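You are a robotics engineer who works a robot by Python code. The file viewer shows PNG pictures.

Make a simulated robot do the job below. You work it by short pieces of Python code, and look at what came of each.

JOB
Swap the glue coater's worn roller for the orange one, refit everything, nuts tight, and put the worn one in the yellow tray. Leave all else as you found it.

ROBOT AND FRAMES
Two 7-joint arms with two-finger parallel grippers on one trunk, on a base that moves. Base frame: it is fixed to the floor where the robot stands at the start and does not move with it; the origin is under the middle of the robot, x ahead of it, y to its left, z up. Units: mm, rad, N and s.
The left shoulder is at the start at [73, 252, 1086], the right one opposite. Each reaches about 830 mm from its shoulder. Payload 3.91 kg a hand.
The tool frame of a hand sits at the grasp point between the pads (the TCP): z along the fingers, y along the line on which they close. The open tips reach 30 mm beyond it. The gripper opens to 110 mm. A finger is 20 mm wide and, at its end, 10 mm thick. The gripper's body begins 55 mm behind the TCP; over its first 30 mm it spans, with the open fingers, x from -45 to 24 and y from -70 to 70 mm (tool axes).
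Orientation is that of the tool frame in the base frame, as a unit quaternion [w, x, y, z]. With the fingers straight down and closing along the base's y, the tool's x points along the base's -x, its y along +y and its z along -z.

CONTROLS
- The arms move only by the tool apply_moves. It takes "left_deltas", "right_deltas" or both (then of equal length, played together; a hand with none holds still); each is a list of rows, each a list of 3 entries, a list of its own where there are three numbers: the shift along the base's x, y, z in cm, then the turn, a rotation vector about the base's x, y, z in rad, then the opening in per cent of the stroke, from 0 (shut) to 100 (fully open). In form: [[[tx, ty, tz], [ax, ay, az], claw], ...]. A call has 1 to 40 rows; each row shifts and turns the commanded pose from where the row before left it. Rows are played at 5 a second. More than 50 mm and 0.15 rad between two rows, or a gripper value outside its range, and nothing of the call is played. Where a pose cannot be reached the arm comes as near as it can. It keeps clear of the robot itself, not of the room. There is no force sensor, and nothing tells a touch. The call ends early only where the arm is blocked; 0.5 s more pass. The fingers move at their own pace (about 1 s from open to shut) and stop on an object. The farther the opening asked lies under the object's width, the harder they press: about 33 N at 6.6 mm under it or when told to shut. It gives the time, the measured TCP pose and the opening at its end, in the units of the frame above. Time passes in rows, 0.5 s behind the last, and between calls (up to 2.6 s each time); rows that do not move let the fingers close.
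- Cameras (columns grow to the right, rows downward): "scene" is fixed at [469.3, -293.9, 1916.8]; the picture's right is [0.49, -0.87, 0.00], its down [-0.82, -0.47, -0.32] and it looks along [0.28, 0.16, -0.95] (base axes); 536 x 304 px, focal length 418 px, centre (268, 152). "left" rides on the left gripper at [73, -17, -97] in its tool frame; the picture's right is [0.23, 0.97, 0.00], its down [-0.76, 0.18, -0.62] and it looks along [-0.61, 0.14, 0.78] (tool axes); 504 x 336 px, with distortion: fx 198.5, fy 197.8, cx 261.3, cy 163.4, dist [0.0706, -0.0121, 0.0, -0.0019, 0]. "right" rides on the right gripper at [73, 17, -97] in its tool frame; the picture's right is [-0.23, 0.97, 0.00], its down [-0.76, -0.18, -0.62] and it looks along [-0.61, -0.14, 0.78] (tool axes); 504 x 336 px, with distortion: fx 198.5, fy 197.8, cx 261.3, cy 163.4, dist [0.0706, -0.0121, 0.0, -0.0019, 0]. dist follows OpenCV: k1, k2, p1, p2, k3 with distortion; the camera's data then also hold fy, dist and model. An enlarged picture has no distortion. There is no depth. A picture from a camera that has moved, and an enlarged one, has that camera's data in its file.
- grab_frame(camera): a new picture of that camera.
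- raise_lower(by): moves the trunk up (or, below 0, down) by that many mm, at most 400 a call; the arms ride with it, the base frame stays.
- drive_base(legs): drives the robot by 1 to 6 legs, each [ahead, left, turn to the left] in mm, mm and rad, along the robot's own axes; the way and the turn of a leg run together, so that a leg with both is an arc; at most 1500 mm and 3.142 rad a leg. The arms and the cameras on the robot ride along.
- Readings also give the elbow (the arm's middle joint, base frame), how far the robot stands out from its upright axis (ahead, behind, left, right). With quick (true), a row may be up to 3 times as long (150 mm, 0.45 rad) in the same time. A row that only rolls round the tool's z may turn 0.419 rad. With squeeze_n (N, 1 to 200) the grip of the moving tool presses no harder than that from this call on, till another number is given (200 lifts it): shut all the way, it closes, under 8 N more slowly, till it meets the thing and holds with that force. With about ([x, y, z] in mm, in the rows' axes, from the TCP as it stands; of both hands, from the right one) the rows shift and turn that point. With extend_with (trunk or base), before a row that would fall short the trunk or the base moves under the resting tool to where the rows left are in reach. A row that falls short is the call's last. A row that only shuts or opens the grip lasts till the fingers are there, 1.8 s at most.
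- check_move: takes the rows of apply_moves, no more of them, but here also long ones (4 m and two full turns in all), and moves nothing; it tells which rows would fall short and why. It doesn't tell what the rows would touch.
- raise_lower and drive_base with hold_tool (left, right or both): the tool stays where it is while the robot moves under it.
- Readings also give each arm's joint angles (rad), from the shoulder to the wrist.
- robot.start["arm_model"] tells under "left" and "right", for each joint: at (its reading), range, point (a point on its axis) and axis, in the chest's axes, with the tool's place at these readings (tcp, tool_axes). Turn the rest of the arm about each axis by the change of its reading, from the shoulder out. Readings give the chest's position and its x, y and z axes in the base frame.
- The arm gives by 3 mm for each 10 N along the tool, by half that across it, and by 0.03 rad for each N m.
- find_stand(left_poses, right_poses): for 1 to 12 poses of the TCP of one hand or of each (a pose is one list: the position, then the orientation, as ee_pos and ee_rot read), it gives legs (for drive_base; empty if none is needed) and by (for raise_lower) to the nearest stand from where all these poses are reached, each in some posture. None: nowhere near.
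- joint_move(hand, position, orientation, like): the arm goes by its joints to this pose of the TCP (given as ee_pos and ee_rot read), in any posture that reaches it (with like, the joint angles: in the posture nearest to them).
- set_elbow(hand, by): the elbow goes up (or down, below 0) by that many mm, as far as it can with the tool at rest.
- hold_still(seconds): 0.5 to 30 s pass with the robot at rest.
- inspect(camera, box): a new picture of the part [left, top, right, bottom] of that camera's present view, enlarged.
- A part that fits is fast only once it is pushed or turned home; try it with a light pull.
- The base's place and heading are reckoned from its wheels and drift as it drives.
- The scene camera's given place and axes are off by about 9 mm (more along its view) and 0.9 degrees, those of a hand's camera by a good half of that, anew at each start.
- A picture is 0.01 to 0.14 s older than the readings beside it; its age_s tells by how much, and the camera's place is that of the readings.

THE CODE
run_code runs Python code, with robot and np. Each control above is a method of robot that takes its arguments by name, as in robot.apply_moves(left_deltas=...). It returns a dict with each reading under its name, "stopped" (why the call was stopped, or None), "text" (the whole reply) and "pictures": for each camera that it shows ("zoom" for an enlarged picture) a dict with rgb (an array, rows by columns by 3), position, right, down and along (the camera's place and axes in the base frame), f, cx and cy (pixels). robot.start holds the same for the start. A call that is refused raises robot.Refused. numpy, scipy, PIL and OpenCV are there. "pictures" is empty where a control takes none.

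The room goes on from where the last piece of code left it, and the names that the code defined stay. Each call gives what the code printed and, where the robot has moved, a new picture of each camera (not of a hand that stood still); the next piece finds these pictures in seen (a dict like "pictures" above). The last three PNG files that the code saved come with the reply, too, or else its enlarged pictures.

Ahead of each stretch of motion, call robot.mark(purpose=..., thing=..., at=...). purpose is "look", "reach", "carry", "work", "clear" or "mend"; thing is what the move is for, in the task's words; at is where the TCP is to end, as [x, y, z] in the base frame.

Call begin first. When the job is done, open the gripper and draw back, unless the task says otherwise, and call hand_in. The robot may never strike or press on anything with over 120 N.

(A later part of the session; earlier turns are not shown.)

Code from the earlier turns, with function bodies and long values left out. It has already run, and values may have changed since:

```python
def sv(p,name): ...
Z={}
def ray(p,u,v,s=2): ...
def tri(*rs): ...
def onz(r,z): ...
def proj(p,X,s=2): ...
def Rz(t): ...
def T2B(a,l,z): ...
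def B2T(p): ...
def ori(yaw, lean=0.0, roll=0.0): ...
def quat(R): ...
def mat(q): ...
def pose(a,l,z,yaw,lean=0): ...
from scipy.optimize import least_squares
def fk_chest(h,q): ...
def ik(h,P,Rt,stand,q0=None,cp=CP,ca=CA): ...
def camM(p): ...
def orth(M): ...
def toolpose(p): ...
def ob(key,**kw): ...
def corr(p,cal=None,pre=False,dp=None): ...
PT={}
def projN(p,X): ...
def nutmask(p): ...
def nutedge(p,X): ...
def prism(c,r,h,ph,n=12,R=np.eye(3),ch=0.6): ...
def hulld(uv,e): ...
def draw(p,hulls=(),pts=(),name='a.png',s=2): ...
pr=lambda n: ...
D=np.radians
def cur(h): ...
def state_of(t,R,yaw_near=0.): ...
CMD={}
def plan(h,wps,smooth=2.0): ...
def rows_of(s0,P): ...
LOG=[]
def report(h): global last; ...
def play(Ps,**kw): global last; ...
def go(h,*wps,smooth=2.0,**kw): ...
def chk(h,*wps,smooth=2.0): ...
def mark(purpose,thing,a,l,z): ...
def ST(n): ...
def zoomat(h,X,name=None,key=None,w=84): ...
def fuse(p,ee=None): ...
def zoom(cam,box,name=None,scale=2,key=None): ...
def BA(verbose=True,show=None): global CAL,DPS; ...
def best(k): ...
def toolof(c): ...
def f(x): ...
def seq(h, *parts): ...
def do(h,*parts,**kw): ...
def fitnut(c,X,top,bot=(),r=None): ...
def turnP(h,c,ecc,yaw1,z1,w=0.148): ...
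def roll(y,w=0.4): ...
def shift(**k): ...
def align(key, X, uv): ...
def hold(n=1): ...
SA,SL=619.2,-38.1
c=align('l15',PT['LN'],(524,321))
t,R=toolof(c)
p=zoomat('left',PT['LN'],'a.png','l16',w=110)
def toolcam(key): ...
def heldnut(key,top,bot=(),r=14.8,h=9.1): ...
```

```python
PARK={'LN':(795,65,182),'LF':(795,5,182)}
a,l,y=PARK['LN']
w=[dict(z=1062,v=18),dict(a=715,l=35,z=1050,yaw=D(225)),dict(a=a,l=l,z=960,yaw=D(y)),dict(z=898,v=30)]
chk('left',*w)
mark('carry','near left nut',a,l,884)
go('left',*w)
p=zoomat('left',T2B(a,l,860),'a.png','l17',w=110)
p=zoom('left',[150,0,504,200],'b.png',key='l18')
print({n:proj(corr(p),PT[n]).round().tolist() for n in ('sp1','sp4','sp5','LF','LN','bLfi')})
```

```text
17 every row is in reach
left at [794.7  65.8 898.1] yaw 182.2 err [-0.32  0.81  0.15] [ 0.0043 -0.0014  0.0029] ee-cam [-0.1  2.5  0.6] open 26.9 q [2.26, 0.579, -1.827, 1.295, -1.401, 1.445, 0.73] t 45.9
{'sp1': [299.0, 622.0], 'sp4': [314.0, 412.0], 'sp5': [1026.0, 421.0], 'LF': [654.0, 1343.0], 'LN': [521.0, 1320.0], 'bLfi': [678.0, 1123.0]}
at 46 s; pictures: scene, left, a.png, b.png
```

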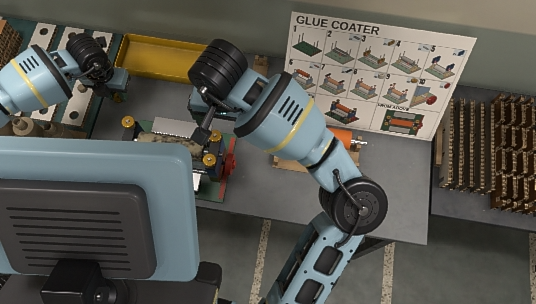

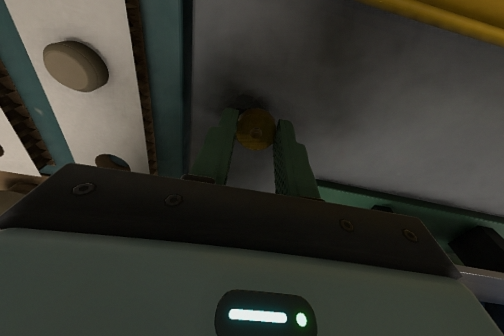

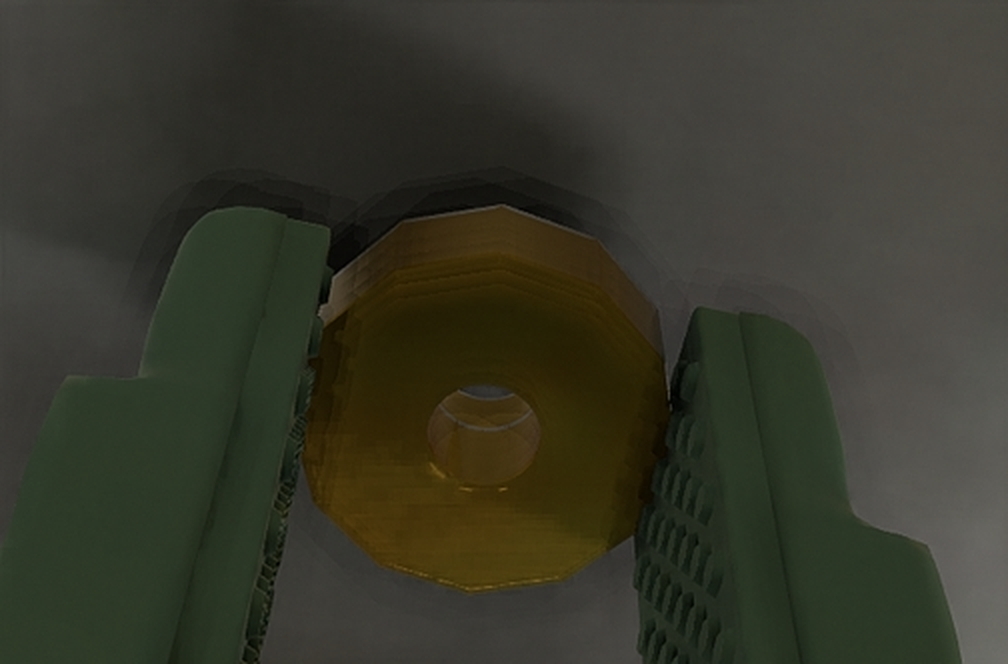

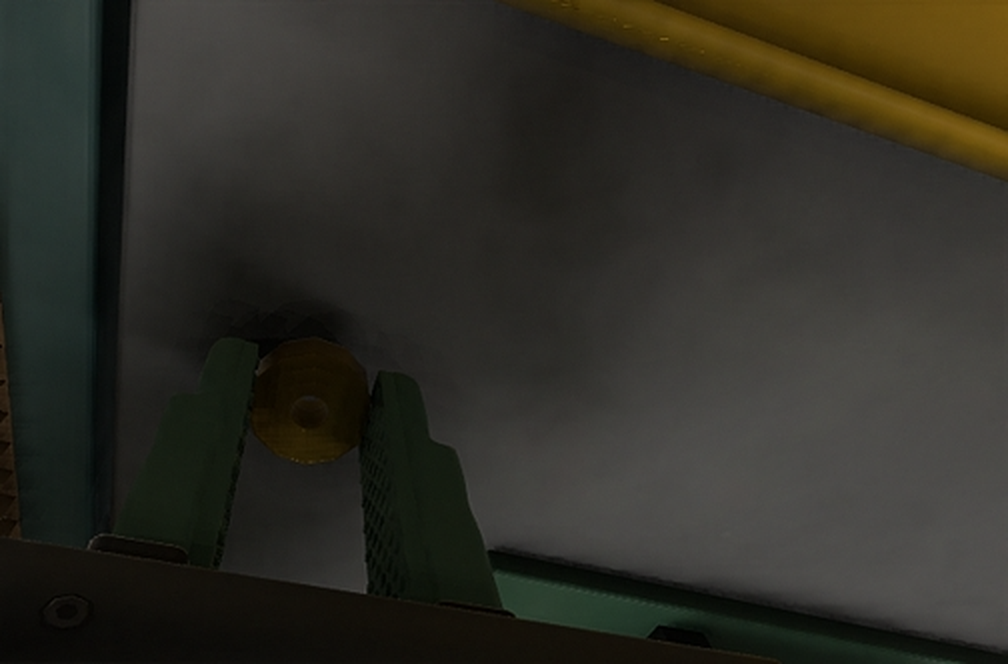

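```python
go('left',dict(z=882.8,v=8))
p=zoomat('left',T2B(a,l,860),'a.png','l19',w=110)
mark('clear','near left nut',a,l,883)
do('left',('op',39),hold(1))
p=zoomat('left',T2B(a,l,860),'b.png','l20',w=110)
```

```text
left at [794.1  66.  885.9] yaw 182.3 err [-0.88  1.04  3.14] [0.0058 0.0025 0.0038] ee-cam [0.4 0.7 0.9] open 26.9 q [2.241, 0.579, -1.831, 1.297, -1.415, 1.424, 0.735] t 46.8
left at [793.5  65.8 883.3] yaw 182.3 err [-1.54  0.82  0.54] [0.0052 0.0024 0.0041] ee-cam [ 1.2  0.3 -0.2] open 39.0 q [2.236, 0.579, -1.833, 1.3, -1.419, 1.417, 0.738] t 47.6
at 48 s; pictures: scene, left, a.png, b.png
```

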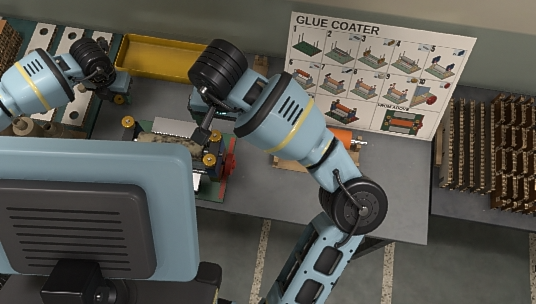

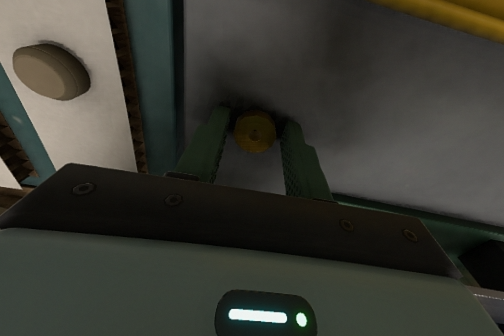

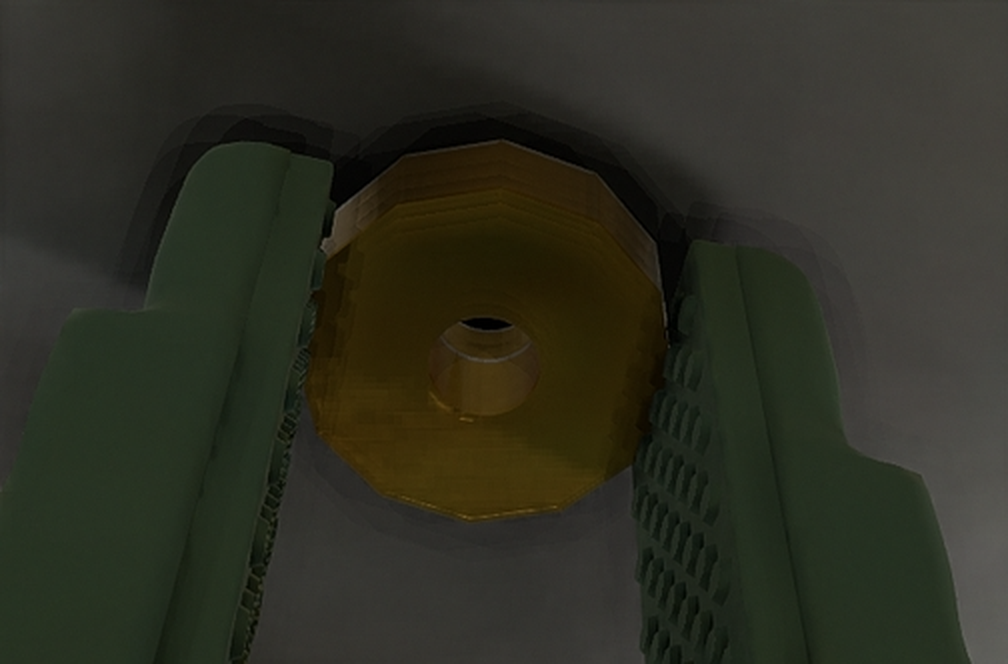

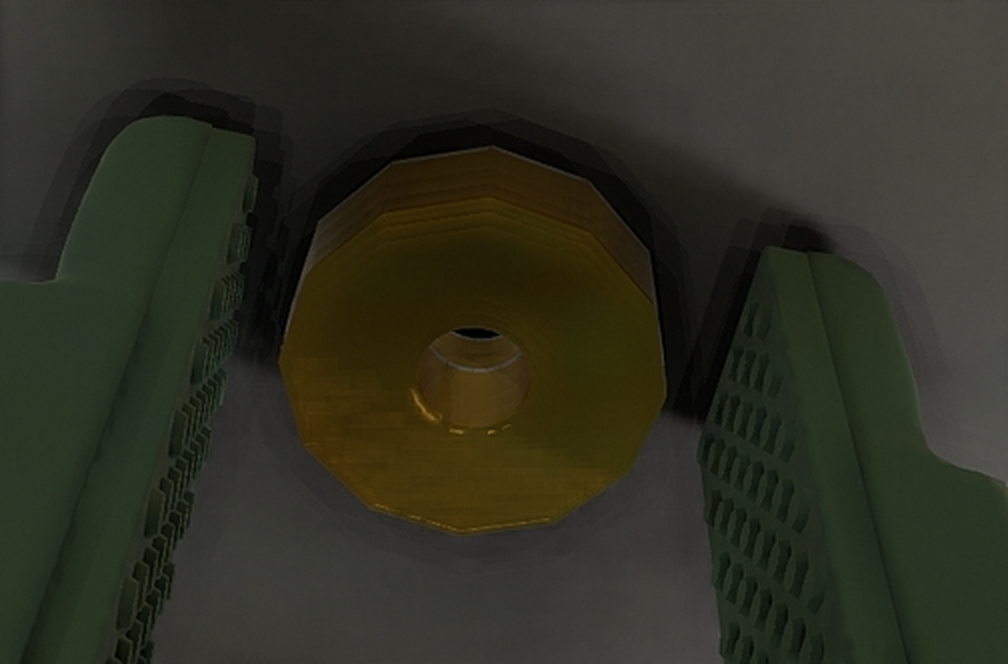

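```python
x=heldnut('l20',[(490,197),(588,229),(657,305),(666,397),(629,474),(556,522),(464,533),(375,507),(307,442),(279,362),(306,273),(388,212)],[(492,146),(586,179),(650,251),(394,161),(320,219)])
NP={'LN':(CMD['left'].copy(),x)}
SA,SL=679.3,-37.6
w=[dict(z=930,v=30),dict(a=760,l=30,z=1030,yaw=D(140)),dict(a=SA,l=SL,z=1075,yaw=D(30)),dict(z=1055,yaw=D(-22)),dict(z=1031.0,v=12)]
chk('left',*w)
mark('reach','far left nut',SA,SL,1031)
go('left',*w)
p=zoomat('left',PT['LF'],'a.png','l21',w=110); print(proj(corr(p),PT['LF']))
p=zoomat('left',PT['LN'],'b.png','l22',w=110); print(proj(corr(p),PT['LN']))
```

```text
nut top centre in tool [-0.62 -0.77 19.  ] phase 22.6 3.7
32 every row is in reach
left at [ 679.2  -35.1 1030.3] yaw -21.9 err [-0.11  2.5  -0.69] [0.0018 0.0002 0.0004] ee-cam [-1.3 -0.4  0.4] open 39.0 q [2.363, 0.564, -1.506, 1.71, -1.326, 1.737, -2.347] t 54.3
[504.28443239 333.04176369]
[507.57319424 268.91155331]
at 54 s; pictures: scene, left, a.png, b.png
```

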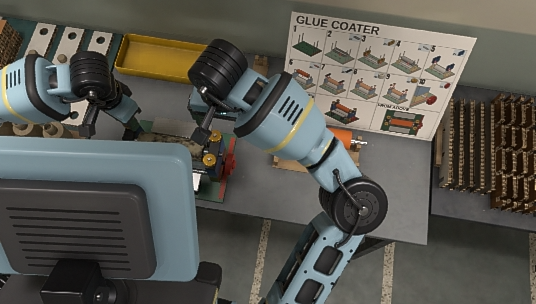

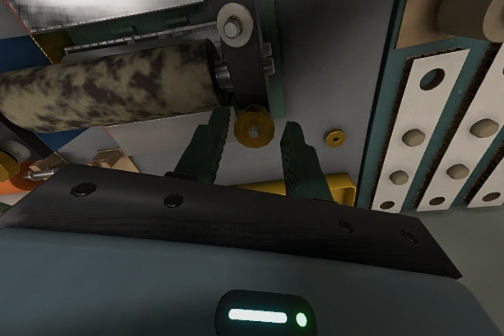

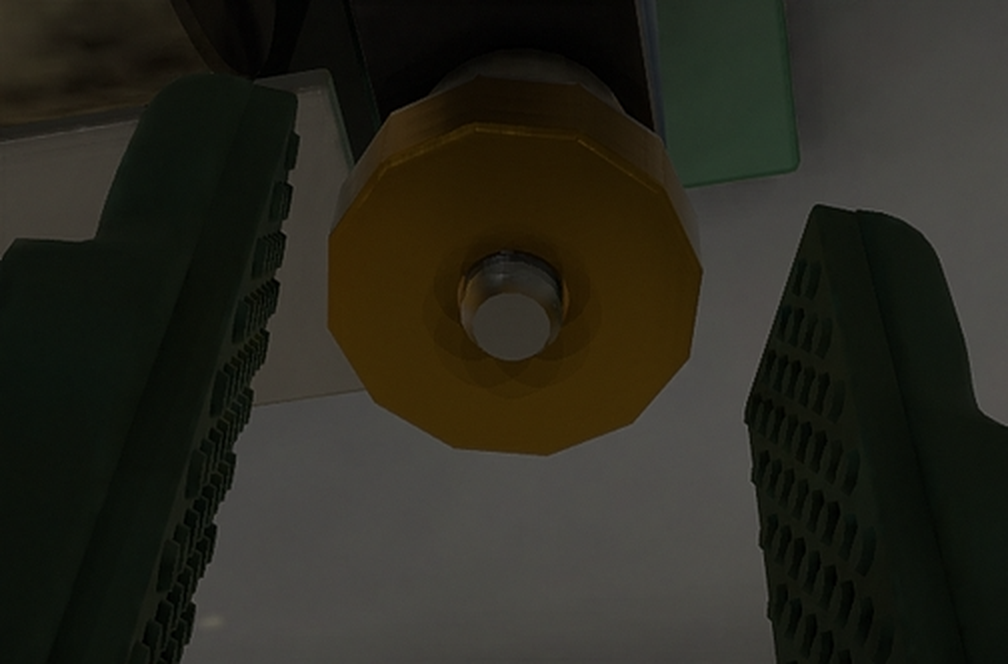

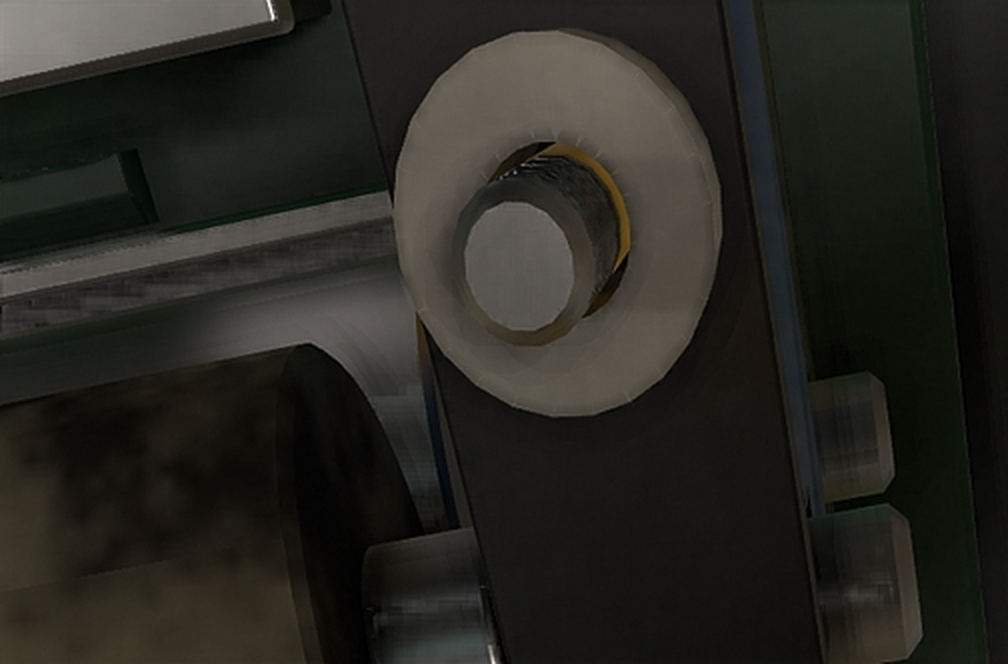

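```python
ob('l21',LF=(511,326),sp5=(211,622)); ob('l22',LN=(518,266))
BA(show=['LN','LF','RN','RF','sp1','sp2','sp5'])
def offs(key,n,c=None):
    t,R=toolof(c or best(key)); h=Z[key]['cam']; d=B2T(PT[n])-B2T(t)
    print('tool',B2T(t).round(2),'cmd',CMD[h][:3].round(2),'stud in tool',(R.T@(PT[n]-t)).round(2),'-> cmd on axis',(CMD[h][:2]+d[:2]).round(2),'z offset',round(B2T(t)[2]-CMD[h][2],2))
    return CMD[h][:2]+d[:2]
offs('l21','LF')
for h,c,m,e,o in LOG: print(h,c[:3].round(0),round(np.degrees(c[3])),((m+e)[:3]/2-c[:3]).round(1),((m+e)[3:6]/2-c[3:6]).round(4),o)
```

```text
cost 38.85408470925917
left [4.6758, 5.658, 1.1304, -0.0021, -0.0091, 0.0019]
right [-0.3534, -2.6868, -3.5868, 0.0038, -0.0012, 0.0055]
scene [-5.3401, -5.9147, 7.1136, 0.0088, -0.0005, -0.0043]
odo [-0.4517, -2.7073, 0.005]
fin [9.7317, 0.7768, 30.0967]
LF [ 679.2  -37.5 1009.8] [0.4 0.3 1. ]
LN [ 619.2  -38.  1009.9] [0.3 0.3 0.9]
RF [ 680.3 -247.5 1009.9] [0.6 0.5 1.1]
RN [ 620.4 -247.9 1010.2] [0.5 0.5 1.1]
sp1 [690.5  46.4 850.5] [0.8 0.9 1.8]
sp2 [ 636.  -315.3  851.7] [1.  0.7 2.2]
sp5 [ 829.3 -133.4  848.5] [6.6 1.  7.5]
res ('l5', -1, 1, 731, 545) [-0.4  2.3]
res ('l7', -1, 1, 721, 385) [ 0.3 -2.8]
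res ('l8', -1, 1, 658, 374) [-0.  -2.2]
pose dev {'l1': [-0.0, -0.2, 0.2], 'l2': [-0.3, 0.0, -0.4], 'l7': [-0.3, -0.3, 0.0], 'l5': [0.4, 0.4, 0.0], 'l11': [0.3, -0.0, 0.1], 'l21': [0.0, -0.3, 0.5], 'l10': [0.2, 1.0, -0.4], 'r1': [-0.0, 0.1, 0.3], 'r3': [-0.2, -0.5, -0.3], 's1': [0.0, 0.0, -0.0]}
tool [ 678.55  -35.72 1031.04] cmd [ 679.3  -37.6 1031. ] stud in tool [-1.23 -1.41 21.27] -> cmd on axis [679.93 -39.38] z offset 0.04
left [ 620.  -37. 1056.] -44 [-0.2 -0.4 -0.3] [-0.0052 -0.0024  0.0014] 46.1
left [ 618.  -37. 1031.] -44 [-0.5  1.  -0.8] [-0.0038 -0.002   0.0019] 39.7
left [ 619.  -38. 1032.] 75 [-0.6 -2.7 -0.4] [ 0.0047  0.0003 -0.0067] 28.8
left [ 620.  -37. 1034.] 255 [-0.4  0.2 -2.6] [-0.0008  0.0009  0.0021] 28.8
left [ 619.  -38. 1034.] 270 [ 0.5  0.5 -0.7] [0.0005 0.0009 0.0041] 26.9
left [ 619.  -38. 1036.] 270 [ 0.4  0.5 -2.7] [0.0004 0.0008 0.0043] 26.9
left [ 619.  -38. 1036.] 270 [ 0.4  0.5 -2.7] [-0.0012  0.0023  0.0041] 26.9
left [ 619.  -38. 1035.] 272 [ 0.5  0.2 -2.4] [ 0.0042  0.0007 -0.0015] 26.9
left [ 619.  -38. 1036.] 272 [ 0.5  1.4 -0.5] [ 0.0028  0.0018 -0.0014] 26.9
left [795.  65. 898.] 182 [-0.4  2.1  0.4] [ 0.0044 -0.0024  0.0037] 26.9
left [795.  65. 883.] 182 [-0.7  1.4  3.6] [0.0062 0.0027 0.0047] 26.9
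left [795.  65. 883.] 182 [-1.   1.   0.4] [0.0059 0.0027 0.0049] 39.0
left [ 679.  -38. 1031.] -22 [-0.8  2.3 -0.5] [0.0023 0.0001 0.0002] 39.0
at 54 s; pictures: none, as the robot has not moved
```

```python
SA,SL=679.8,-39.2
mark('work','far left nut',SA,SL,1036)
do('left',shift(a=SA,l=SL,z=1030.0),hold(1),('op',0),shift(dz=1.0),roll(272,0.33))
zoomat('left',PT['LF'],'a.png','l23',w=110)
do('left',('op',39),shift(z=1031.0),roll(-43),hold(1),('op',0),shift(dz=1.1),roll(272,0.33))
do('left',('op',39),shift(z=1032.0),roll(-43),hold(1),('op',0),shift(dz=1.1),roll(272,0.33))
zoomat('left',PT['LF'],'b.png','l24',w=110)
do('left',('op',39),shift(z=1032.8),roll(-43),hold(1),('op',0),shift(dz=3.0),roll(182,0.33))
zoomat('left',PT['LF'],'c.png','l25',w=110);
```

```text
left at [ 679.8  -37.1 1029.8] yaw 272.3 err [-0.01  2.06 -1.19] [0.0048 0.0017 0.0017] ee-cam [-0.4  0.4  1.2] open 27.1 q [2.726, 0.503, -1.993, 1.705, -1.051, 1.422, 2.662] t 59.2
left at [ 679.1  -36.5 1032.3] yaw 272.0 err [-0.74  2.73  0.15] [ 0.0004 -0.0009 -0.001 ] ee-cam [ 1.  -1.1 -0.2] open 27.1 q [2.717, 0.504, -1.984, 1.702, -1.054, 1.428, 2.658] t 67.8
left at [ 678.9  -37.4 1034.7] yaw 272.2 err [-0.87  1.83  1.59] [ 0.0028  0.0007 -0.0037] ee-cam [ 0.9 -0.2 -2.1] open 27.1 q [2.719, 0.506, -1.976, 1.702, -1.054, 1.436, 2.662] t 76.6
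left at [ 679.7  -38.2 1037.6] yaw 182.1 err [-0.06  0.97  1.78] [ 0.0022  0.0034 -0.0011] ee-cam [-1.1  0.3 -0.3] open 27.1 q [2.578, 0.543, -1.784, 1.702, -1.171, 1.559, 1.152] t 84.2
at 84 s; pictures: scene, left, a.png, b.png, c.png
```

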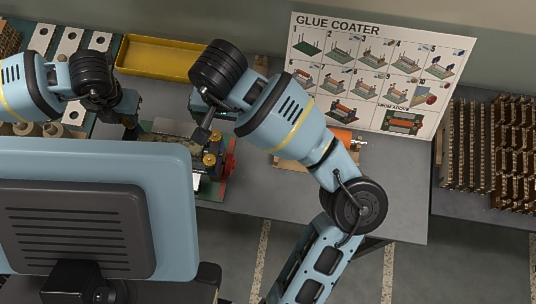

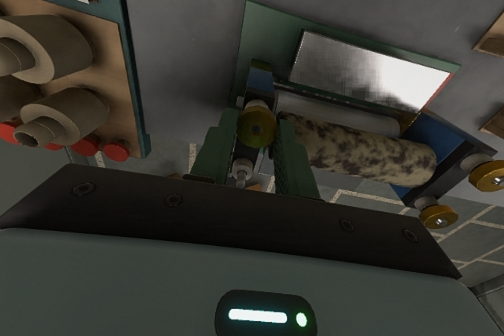

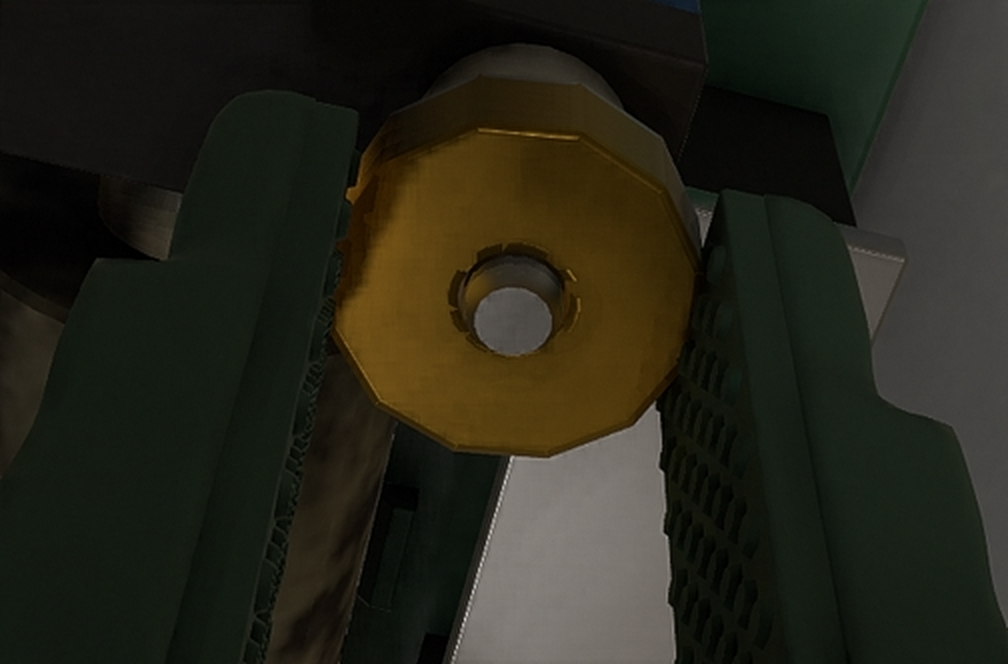

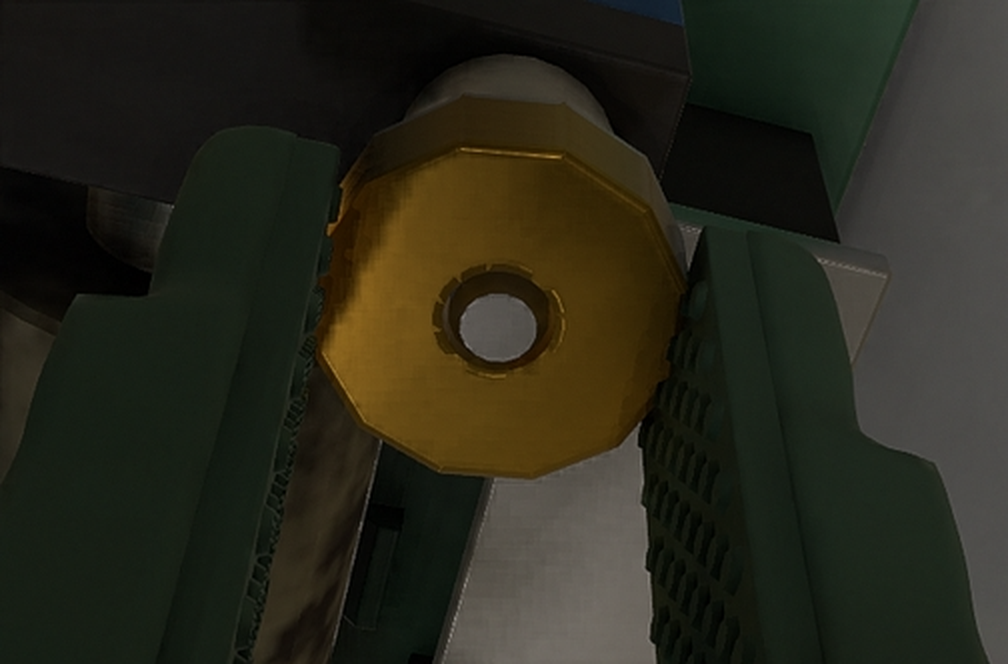

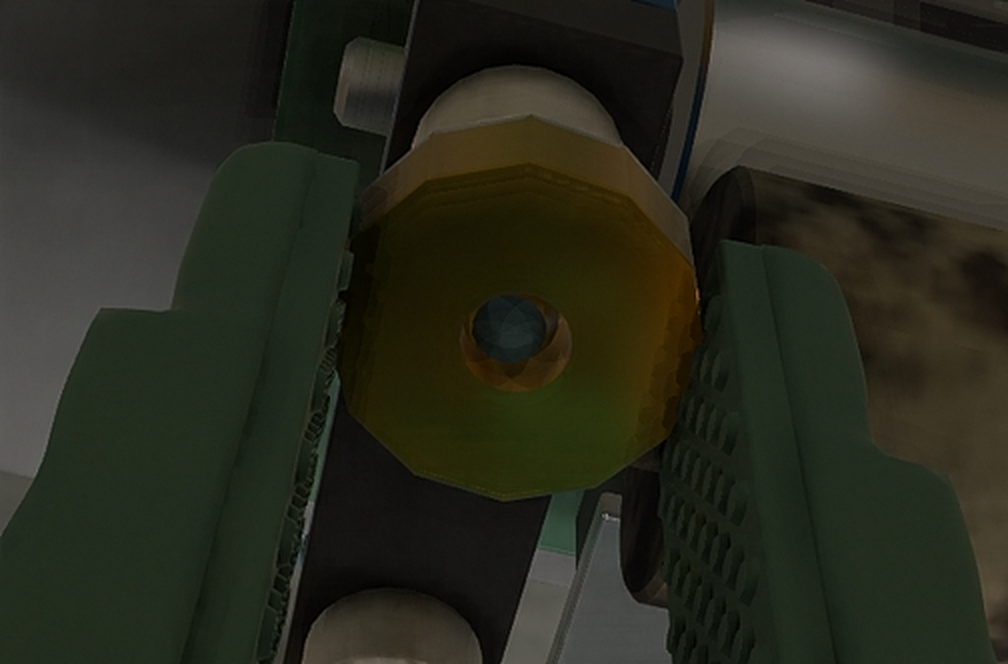

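```python
x=heldnut('l25',[(529,163),(625,193),(692,266),(668,436),(596,488),(507,500),(415,473),(350,411),(430,178)],[(529,114),(620,144),(684,212),(436,130)])
a,l,y=PARK['LF']
w=[dict(z=1058,v=18),dict(a=740,l=-15,z=1050),dict(a=a,l=l,z=960,yaw=D(y)),dict(z=895,v=30)]
mark('carry','far left nut',a,l,885)
go('left',*w)
p=zoomat('left',T2B(a,l,860),'a.png','l26',w=110)
```

```text
nut top centre in tool [ 0.84 -0.13 23.57] phase 21.7 4.4
left at [793.5   7.9 894.7] yaw 181.8 err [-1.55  2.93 -0.34] [-0.0032  0.0035 -0.0008] ee-cam [-0.6 -0.6 -0.2] open 27.1 q [2.281, 0.457, -1.883, 1.281, -1.351, 1.391, 0.815] t 86.7
at 87 s; pictures: scene, left, a.png
```

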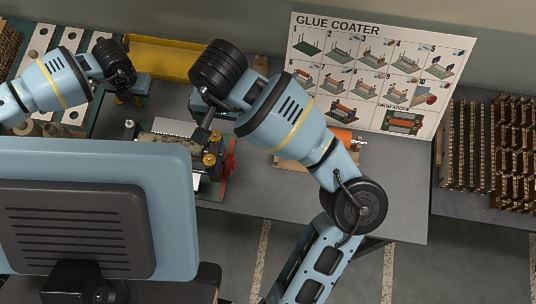

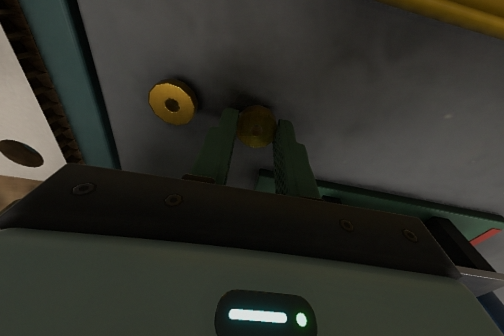

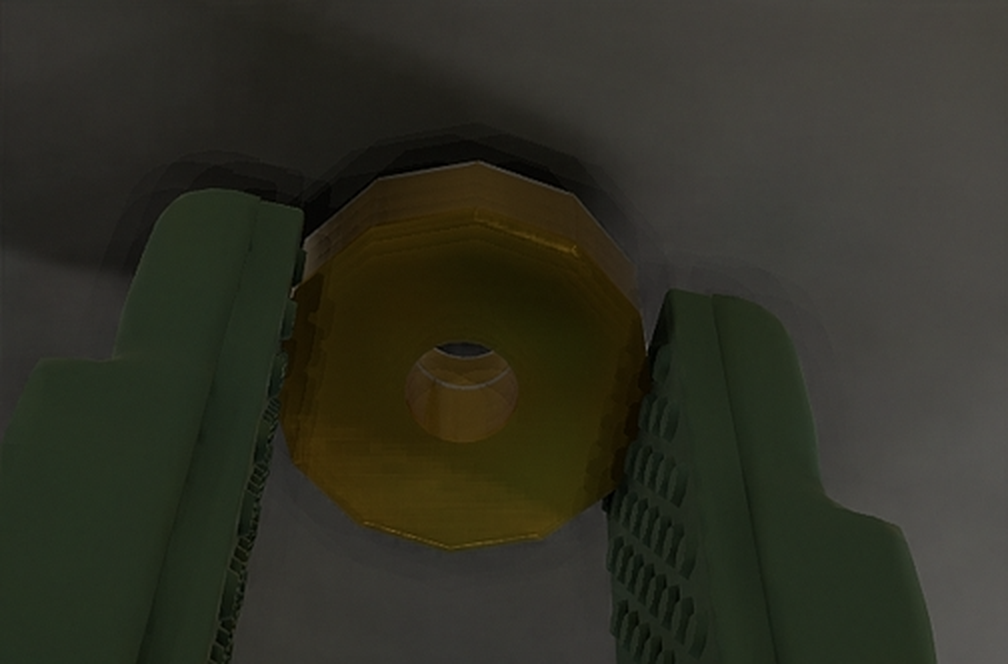

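```python
go('left',dict(z=885.3,v=6))
mark('clear','far left nut',a,l,885)
do('left',('op',39),hold(1))
p=zoomat('left',T2B(a,l+3,860),'a.png','l27',w=110)
p=zoom('left',[120,60,230,133],'b.png',key='l28')
print('blue top L',B2T(tri(ray(best('r1'),611,195),ray(best('l1'),601,418),ray(best('l9'),881,140),ray(best('l10'),579,372))[0]))
print('blue top R',B2T(tri(ray(best('l3'),445,96),ray(best('r2'),507,286))[0]))
print({n:B2T(PT[n]).round(1).tolist() for n in PT if n[0]=='b'})
```

```text
left at [793.2   6.9 887.3] yaw 181.9 err [-1.77  1.85  2.04] [-0.0017  0.0054 -0.0015] ee-cam [0.5 0.5 0.2] open 27.1 q [2.267, 0.454, -1.887, 1.272, -1.36, 1.379, 0.813] t 87.7
left at [794.4   7.4 885.6] yaw 181.9 err [-0.57  2.4   0.3 ] [-0.0014 -0.0005 -0.0032] ee-cam [-1.   0.3  0.7] open 39.0 q [2.264, 0.45, -1.885, 1.264, -1.354, 1.382, 0.806] t 88.5
blue top L [605.44286596 -50.20115594 968.9       ]
blue top R [ 607.40418687 -236.61403967  968.7       ]
{'bLfi': [693.2, -48.9, 979.5], 'bLni': [605.6, -49.7, 979.5], 'bLno': [605.4, -26.3, 979.7], 'bRni': [606.9, -236.1, 980.2], 'bRno': [606.9, -259.6, 980.5], 'blkLno': [605.2, -26.7, 863.3], 'blueLni': [605.7, -49.7, 903.8]}
at 89 s; pictures: scene, left, a.png, b.png
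```

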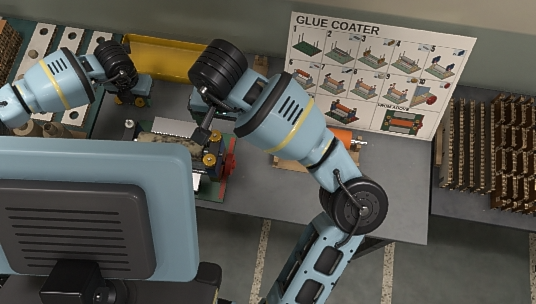

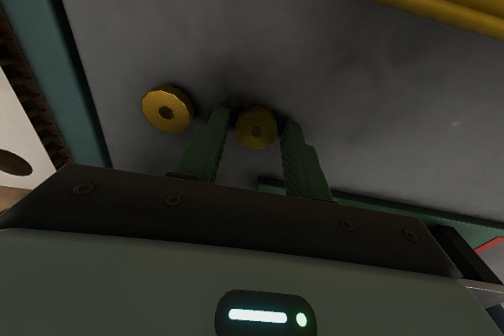

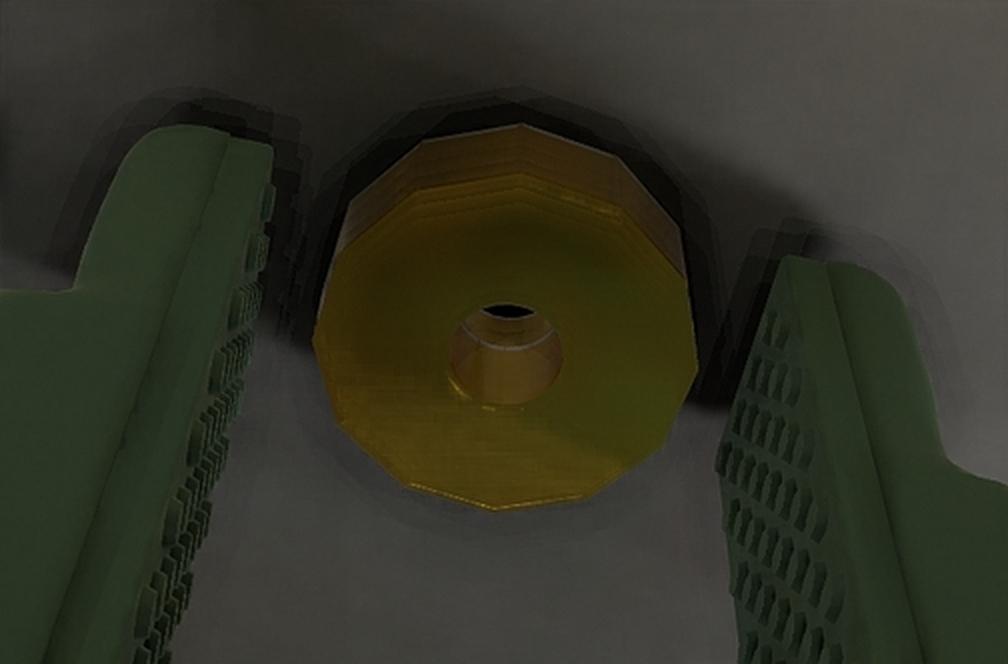

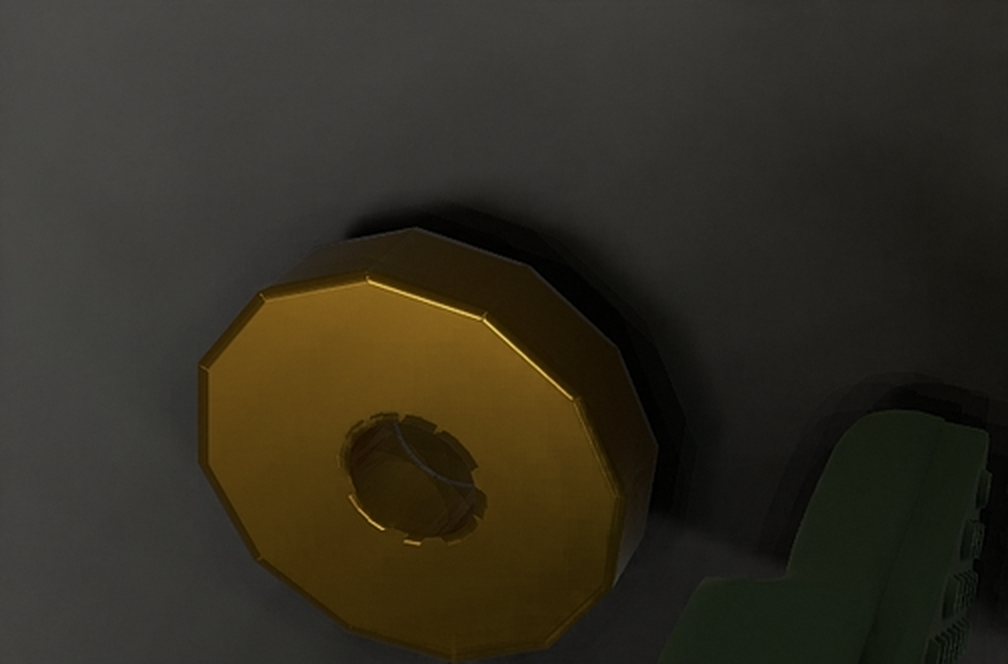

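```python
x=heldnut('l27',[(521,172),(618,204),(686,280),(698,370),(661,448),(586,497),(495,511),(407,485),(339,423),(313,340),(422,186)],[(523,123),(615,155),(680,225),(425,139),(352,198)])
NP['LF']=(CMD['left'].copy(),x)
x2=heldnut('l28',[(368,275),(486,314),(581,397),(622,497),(611,588),(550,648),(349,629),(257,560),(198,464),(198,366),(261,293)],[(414,227),(529,265),(618,348),(658,445)])
t,R=toolof(corr(Z['l27'])); print('LF nut',B2T(t+R@x[:3]),'LN nut',B2T(t+R@x2[:3]))
t,R=toolof(corr(Z['l20'])); print('LN nut',B2T(t+R@NP['LN'][1][:3]))
BL=(ST('LN')+ST('LF'))/2; print(BL)
a,l=BL[0]+0.5,BL[1]-1.6
w=[dict(z=925,v=30),dict(a=760,l=-10,z=1020,yaw=D(150),op=70),dict(a=a,l=l,z=1075,yaw=D(95),op=101),dict(z=1050,yaw=D(90.5)),dict(z=1003,v=15)]
chk('left',*w)
mark('reach','left bar with its spacers',a,l,1002)
go('left',*w)
p=zoom('left',[160,80,360,200],'a.png',key='l29')
print({n:proj(corr(p),PT[n]).round().tolist() for n in ('LF','LN','bLfi','bLni','bLno')})
```

```text
nut top centre in tool [ 0.94 -0.09 21.61] phase 22.1 4.8
nut top centre in tool [  0.48 -56.55  19.11] phase 9.6 56.9
LF nut [794.81881703   7.62611425 864.33458574] LN nut [792.47210573  64.04239798 866.69796002]
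LN nut [793.44100445  66.79833768 864.22544461]
[ 649.17236797  -37.75335459 1009.85912823]
18 every row is in reach
left at [ 649.6  -38.1 1003.8] yaw 90.4 err [-0.04  1.3   0.79] [-0.0018 -0.0024 -0.002 ] ee-cam [-0.6  0.9 -1.2] open 100.8 q [2.447, 0.606, -1.663, 1.855, -1.274, 1.59, -0.321] t 92.5
{'LF': [212.0, 368.0], 'LN': [728.0, 462.0], 'bLfi': [159.0, 137.0], 'bLni': [816.0, 273.0], 'bLno': [754.0, 410.0]}
at 92 s; pictures: scene, left, a.png
```

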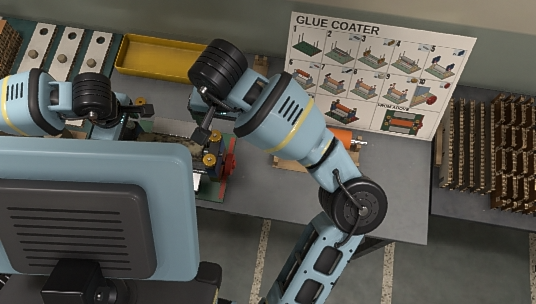

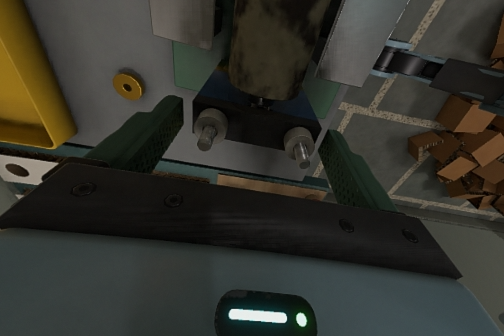

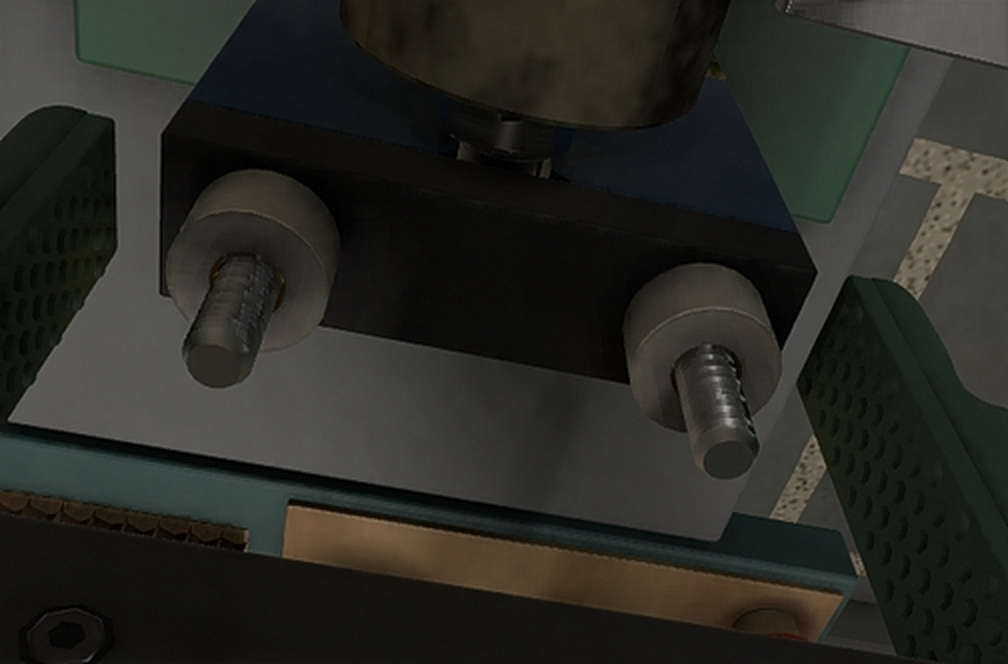

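```python
ob('l29',LF=(212,366),LN=(728,460),bLfi=(161,134),bLni=(817,272))
BA(show=['LN','LF','RN','RF'])
PT['BLc']=(PT['LN']+PT['LF'])/2
c=offs('l29','BLc')
t,R=toolof(best('l29')); print('studs in tool',(R.T@(PT['LN']-t)).round(2),(R.T@(PT['LF']-t)).round(2))
zt=B2T(t)[2]-CMD['left'][2]
mark('work','left bar with its spacers',c[0],c[1],1055)
do('left',shift(a=c[0],l=c[1],z=1001.8-zt),hold(1),('op',0),hold(1))
p=zoom('left',[160,80,360,200],'a.png',key='l30')
go('left',dict(dz=8,v=4))
p=zoom('left',[160,80,360,200],'b.png',key='l31')
```

```text
cost 39.328136722564835
left [4.716, 5.6818, 1.1749, -0.0019, -0.0094, 0.0018]
right [-0.3054, -2.6668, -3.5568, 0.0039, -0.0015, 0.0054]
scene [-5.4789, -6.0552, 7.1411, 0.0085, -0.0003, -0.0042]
odo [-0.4397, -2.7105, 0.005]
fin [9.7283, 0.7669, 30.0957]
LF [ 679.2  -37.5 1009.7] [0.3 0.3 0.9]
LN [ 619.2  -38.1 1009.8] [0.3 0.3 0.9]
RF [ 680.3 -247.6 1009.9] [0.6 0.4 1.1]
RN [ 620.4 -248.  1010.2] [0.5 0.4 1.1]
res ('l5', -1, 1, 731, 545) [-0.4  2.3]
res ('l7', -1, 1, 721, 385) [ 0.3 -2.8]
res ('l8', -1, 1, 658, 374) [-0.  -2.2]
pose dev {'l1': [-0.0, -0.2, 0.2], 'l2': [-0.3, 0.0, -0.4], 'l7': [-0.3, -0.4, 0.0], 'l5': [0.4, 0.4, 0.0], 'l11': [0.3, -0.0, 0.1], 'l21': [0.0, -0.4, 0.5], 'l10': [0.2, 0.9, -0.4], 'l29': [0.0, 0.1, 0.1], 'r1': [-0.0, 0.1, 0.3], 'r3': [-0.2, -0.5, -0.4], 's1': [0.0, 0.0, -0.0]}
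tool [ 649.37  -37.47 1003.29] cmd [ 649.67  -39.35 1003.  ] stud in tool [ 0.35  0.19 -6.45] -> cmd on axis [649.5  -39.69] z offset 0.29
studs in tool [ 0.4  30.2  -6.46] [  0.29 -29.83  -6.45]
left at [ 649.4  -38.3 1001.5] yaw 90.4 err [-0.14  1.43  0.04] [-0.0021 -0.0009 -0.0037] ee-cam [-0.3  0.6  0.8] open 87.1 q [2.445, 0.604, -1.663, 1.855, -1.276, 1.588, -0.319] t 93.8
left at [ 647.8  -39.  1010.2] yaw 90.5 err [-1.74  0.69  0.66] [-0.0008 -0.0033 -0.0027] ee-cam [ 1.4  1.  -1.1] open 87.1 q [2.456, 0.6, -1.655, 1.85, -1.264, 1.602, -0.318] t 95.1
at 95 s; pictures: scene, left, a.png, b.png
```

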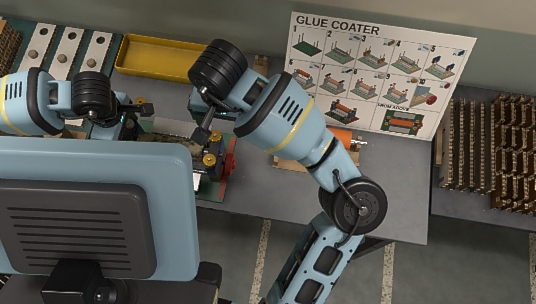

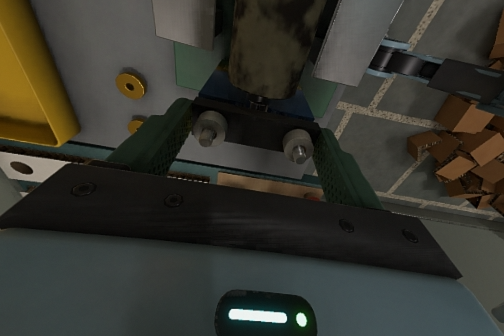

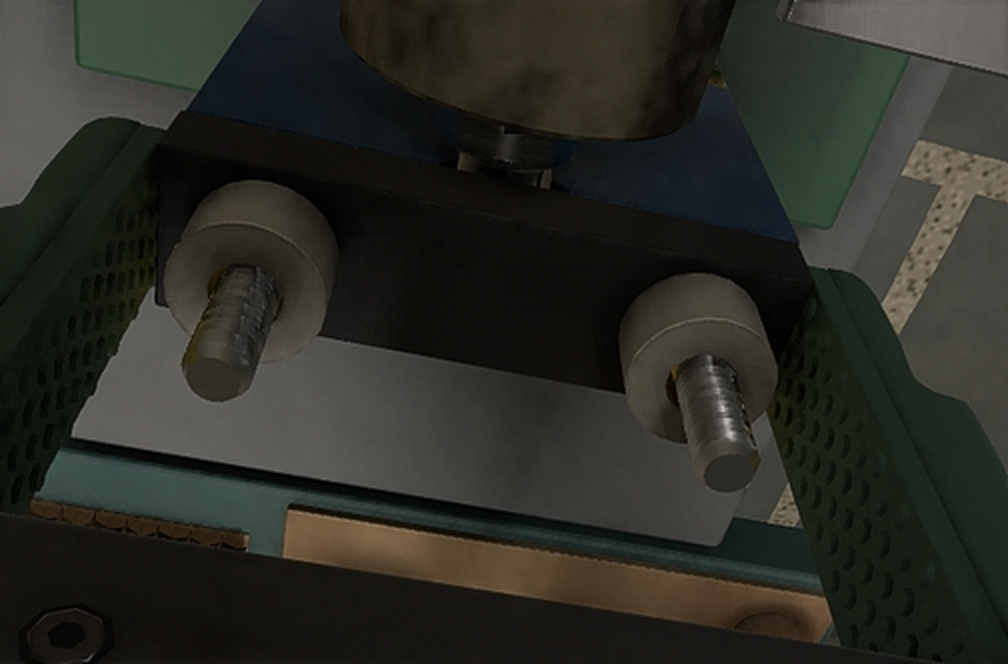

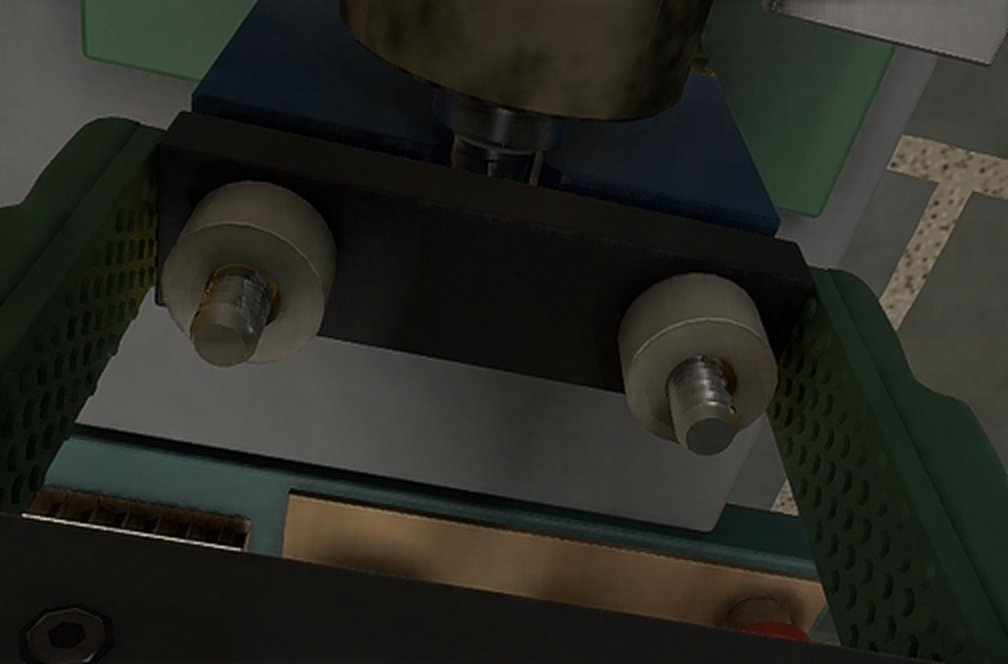

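```python
BARL_CMD=CMD['left'].copy(); BARL_CMD[2]-=8
PARK['BL']=(802,-112,180.5); a,l,y=PARK['BL']
mark('carry','left bar with its spacers',a,l,884)
w=[dict(da=0.4,z=1020,v=7),dict(z=1052,v=9),dict(z=1066,v=12),dict(a=740,l=-70,z=1060,yaw=D(135),v=25,w=0.12),dict(a=a,l=l,z=985,yaw=D(y),v=25,w=0.12),dict(z=897,v=22)]
chk('left',*w)
go('left',*w)
p=zoom('left',[160,80,360,200],'a.png',key='l32')
```

```text
26 every row is in reach
left at [ 802.1 -110.8  897.1] yaw 180.3 err [0.08 1.21 0.12] [-0.004  -0.0011  0.0032] ee-cam [ 0.  -1.1 -0.1] open 87.1 q [2.271, 0.141, -1.89, 1.037, -1.279, 1.407, 0.853] t 100.8
at 101 s; pictures: scene, left, a.png
```

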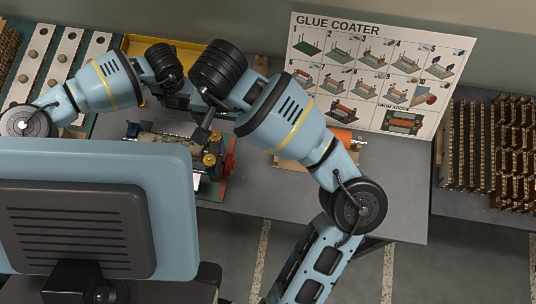

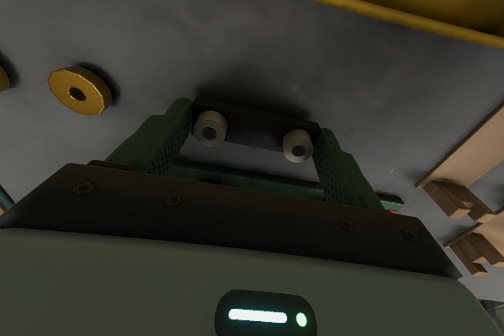

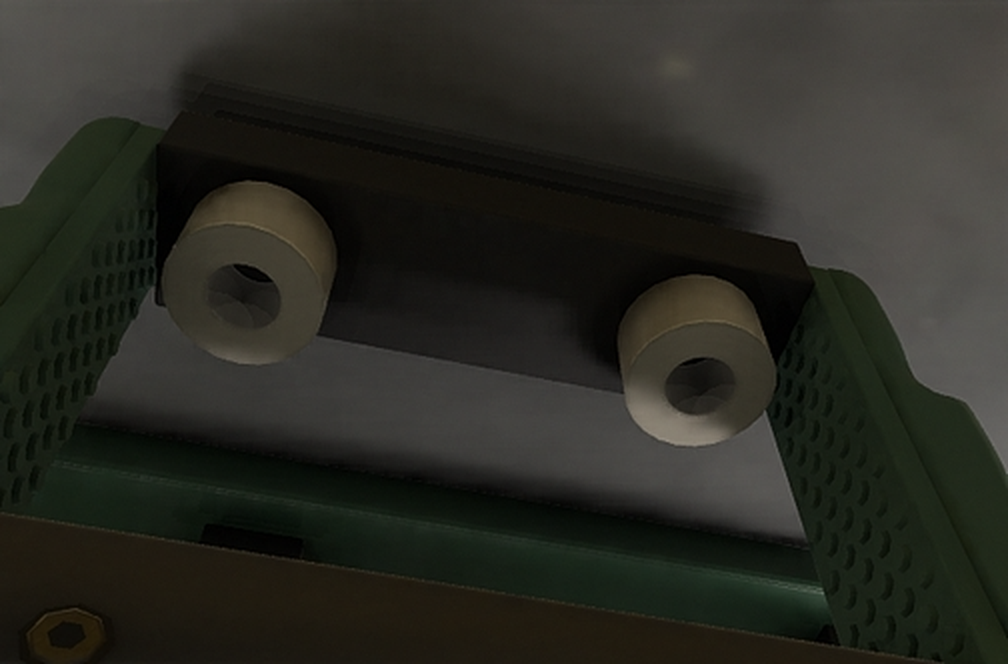

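```python
ob('l32',sp5=(676,65)); PT.pop('BLc',None)
o=tri(ray(corr(Z['l32']),676,65),ray(best('l21'),211,622),ray(best('l2'),231,636)); print(B2T(o[0]),o[1])
go('left',dict(z=883.6,v=6))
p=zoom('left',[160,80,360,200],'a.png',key='l33')
mark('clear','left bar with its spacers',a,l,884)
do('left',('op',100),hold(1))
p=zoom('left',[160,80,360,200],'b.png',key='l34')
NP['BL']=(CMD['left'].copy(),None)
```

```text
[ 829.26866634 -133.15693382  848.6       ] [0.4, 0.2, 0.5]
left at [ 801.2 -111.3  883.1] yaw 180.2 err [-0.77  0.69 -0.47] [-0.005  -0.0011  0.0027] ee-cam [ 1.2 -0.6  0.8] open 87.1 q [2.248, 0.136, -1.895, 1.028, -1.29, 1.389, 0.85] t 102.2
left at [ 802.5 -111.4  884.1] yaw 180.8 err [0.53 0.62 0.51] [ 0.0047 -0.002   0.0019] ee-cam [-0.1 -0.5 -0.2] open 100.4 q [2.248, 0.136, -1.897, 1.028, -1.29, 1.389, 0.859] t 103.0
at 103 s; pictures: scene, left, a.png, b.png
```

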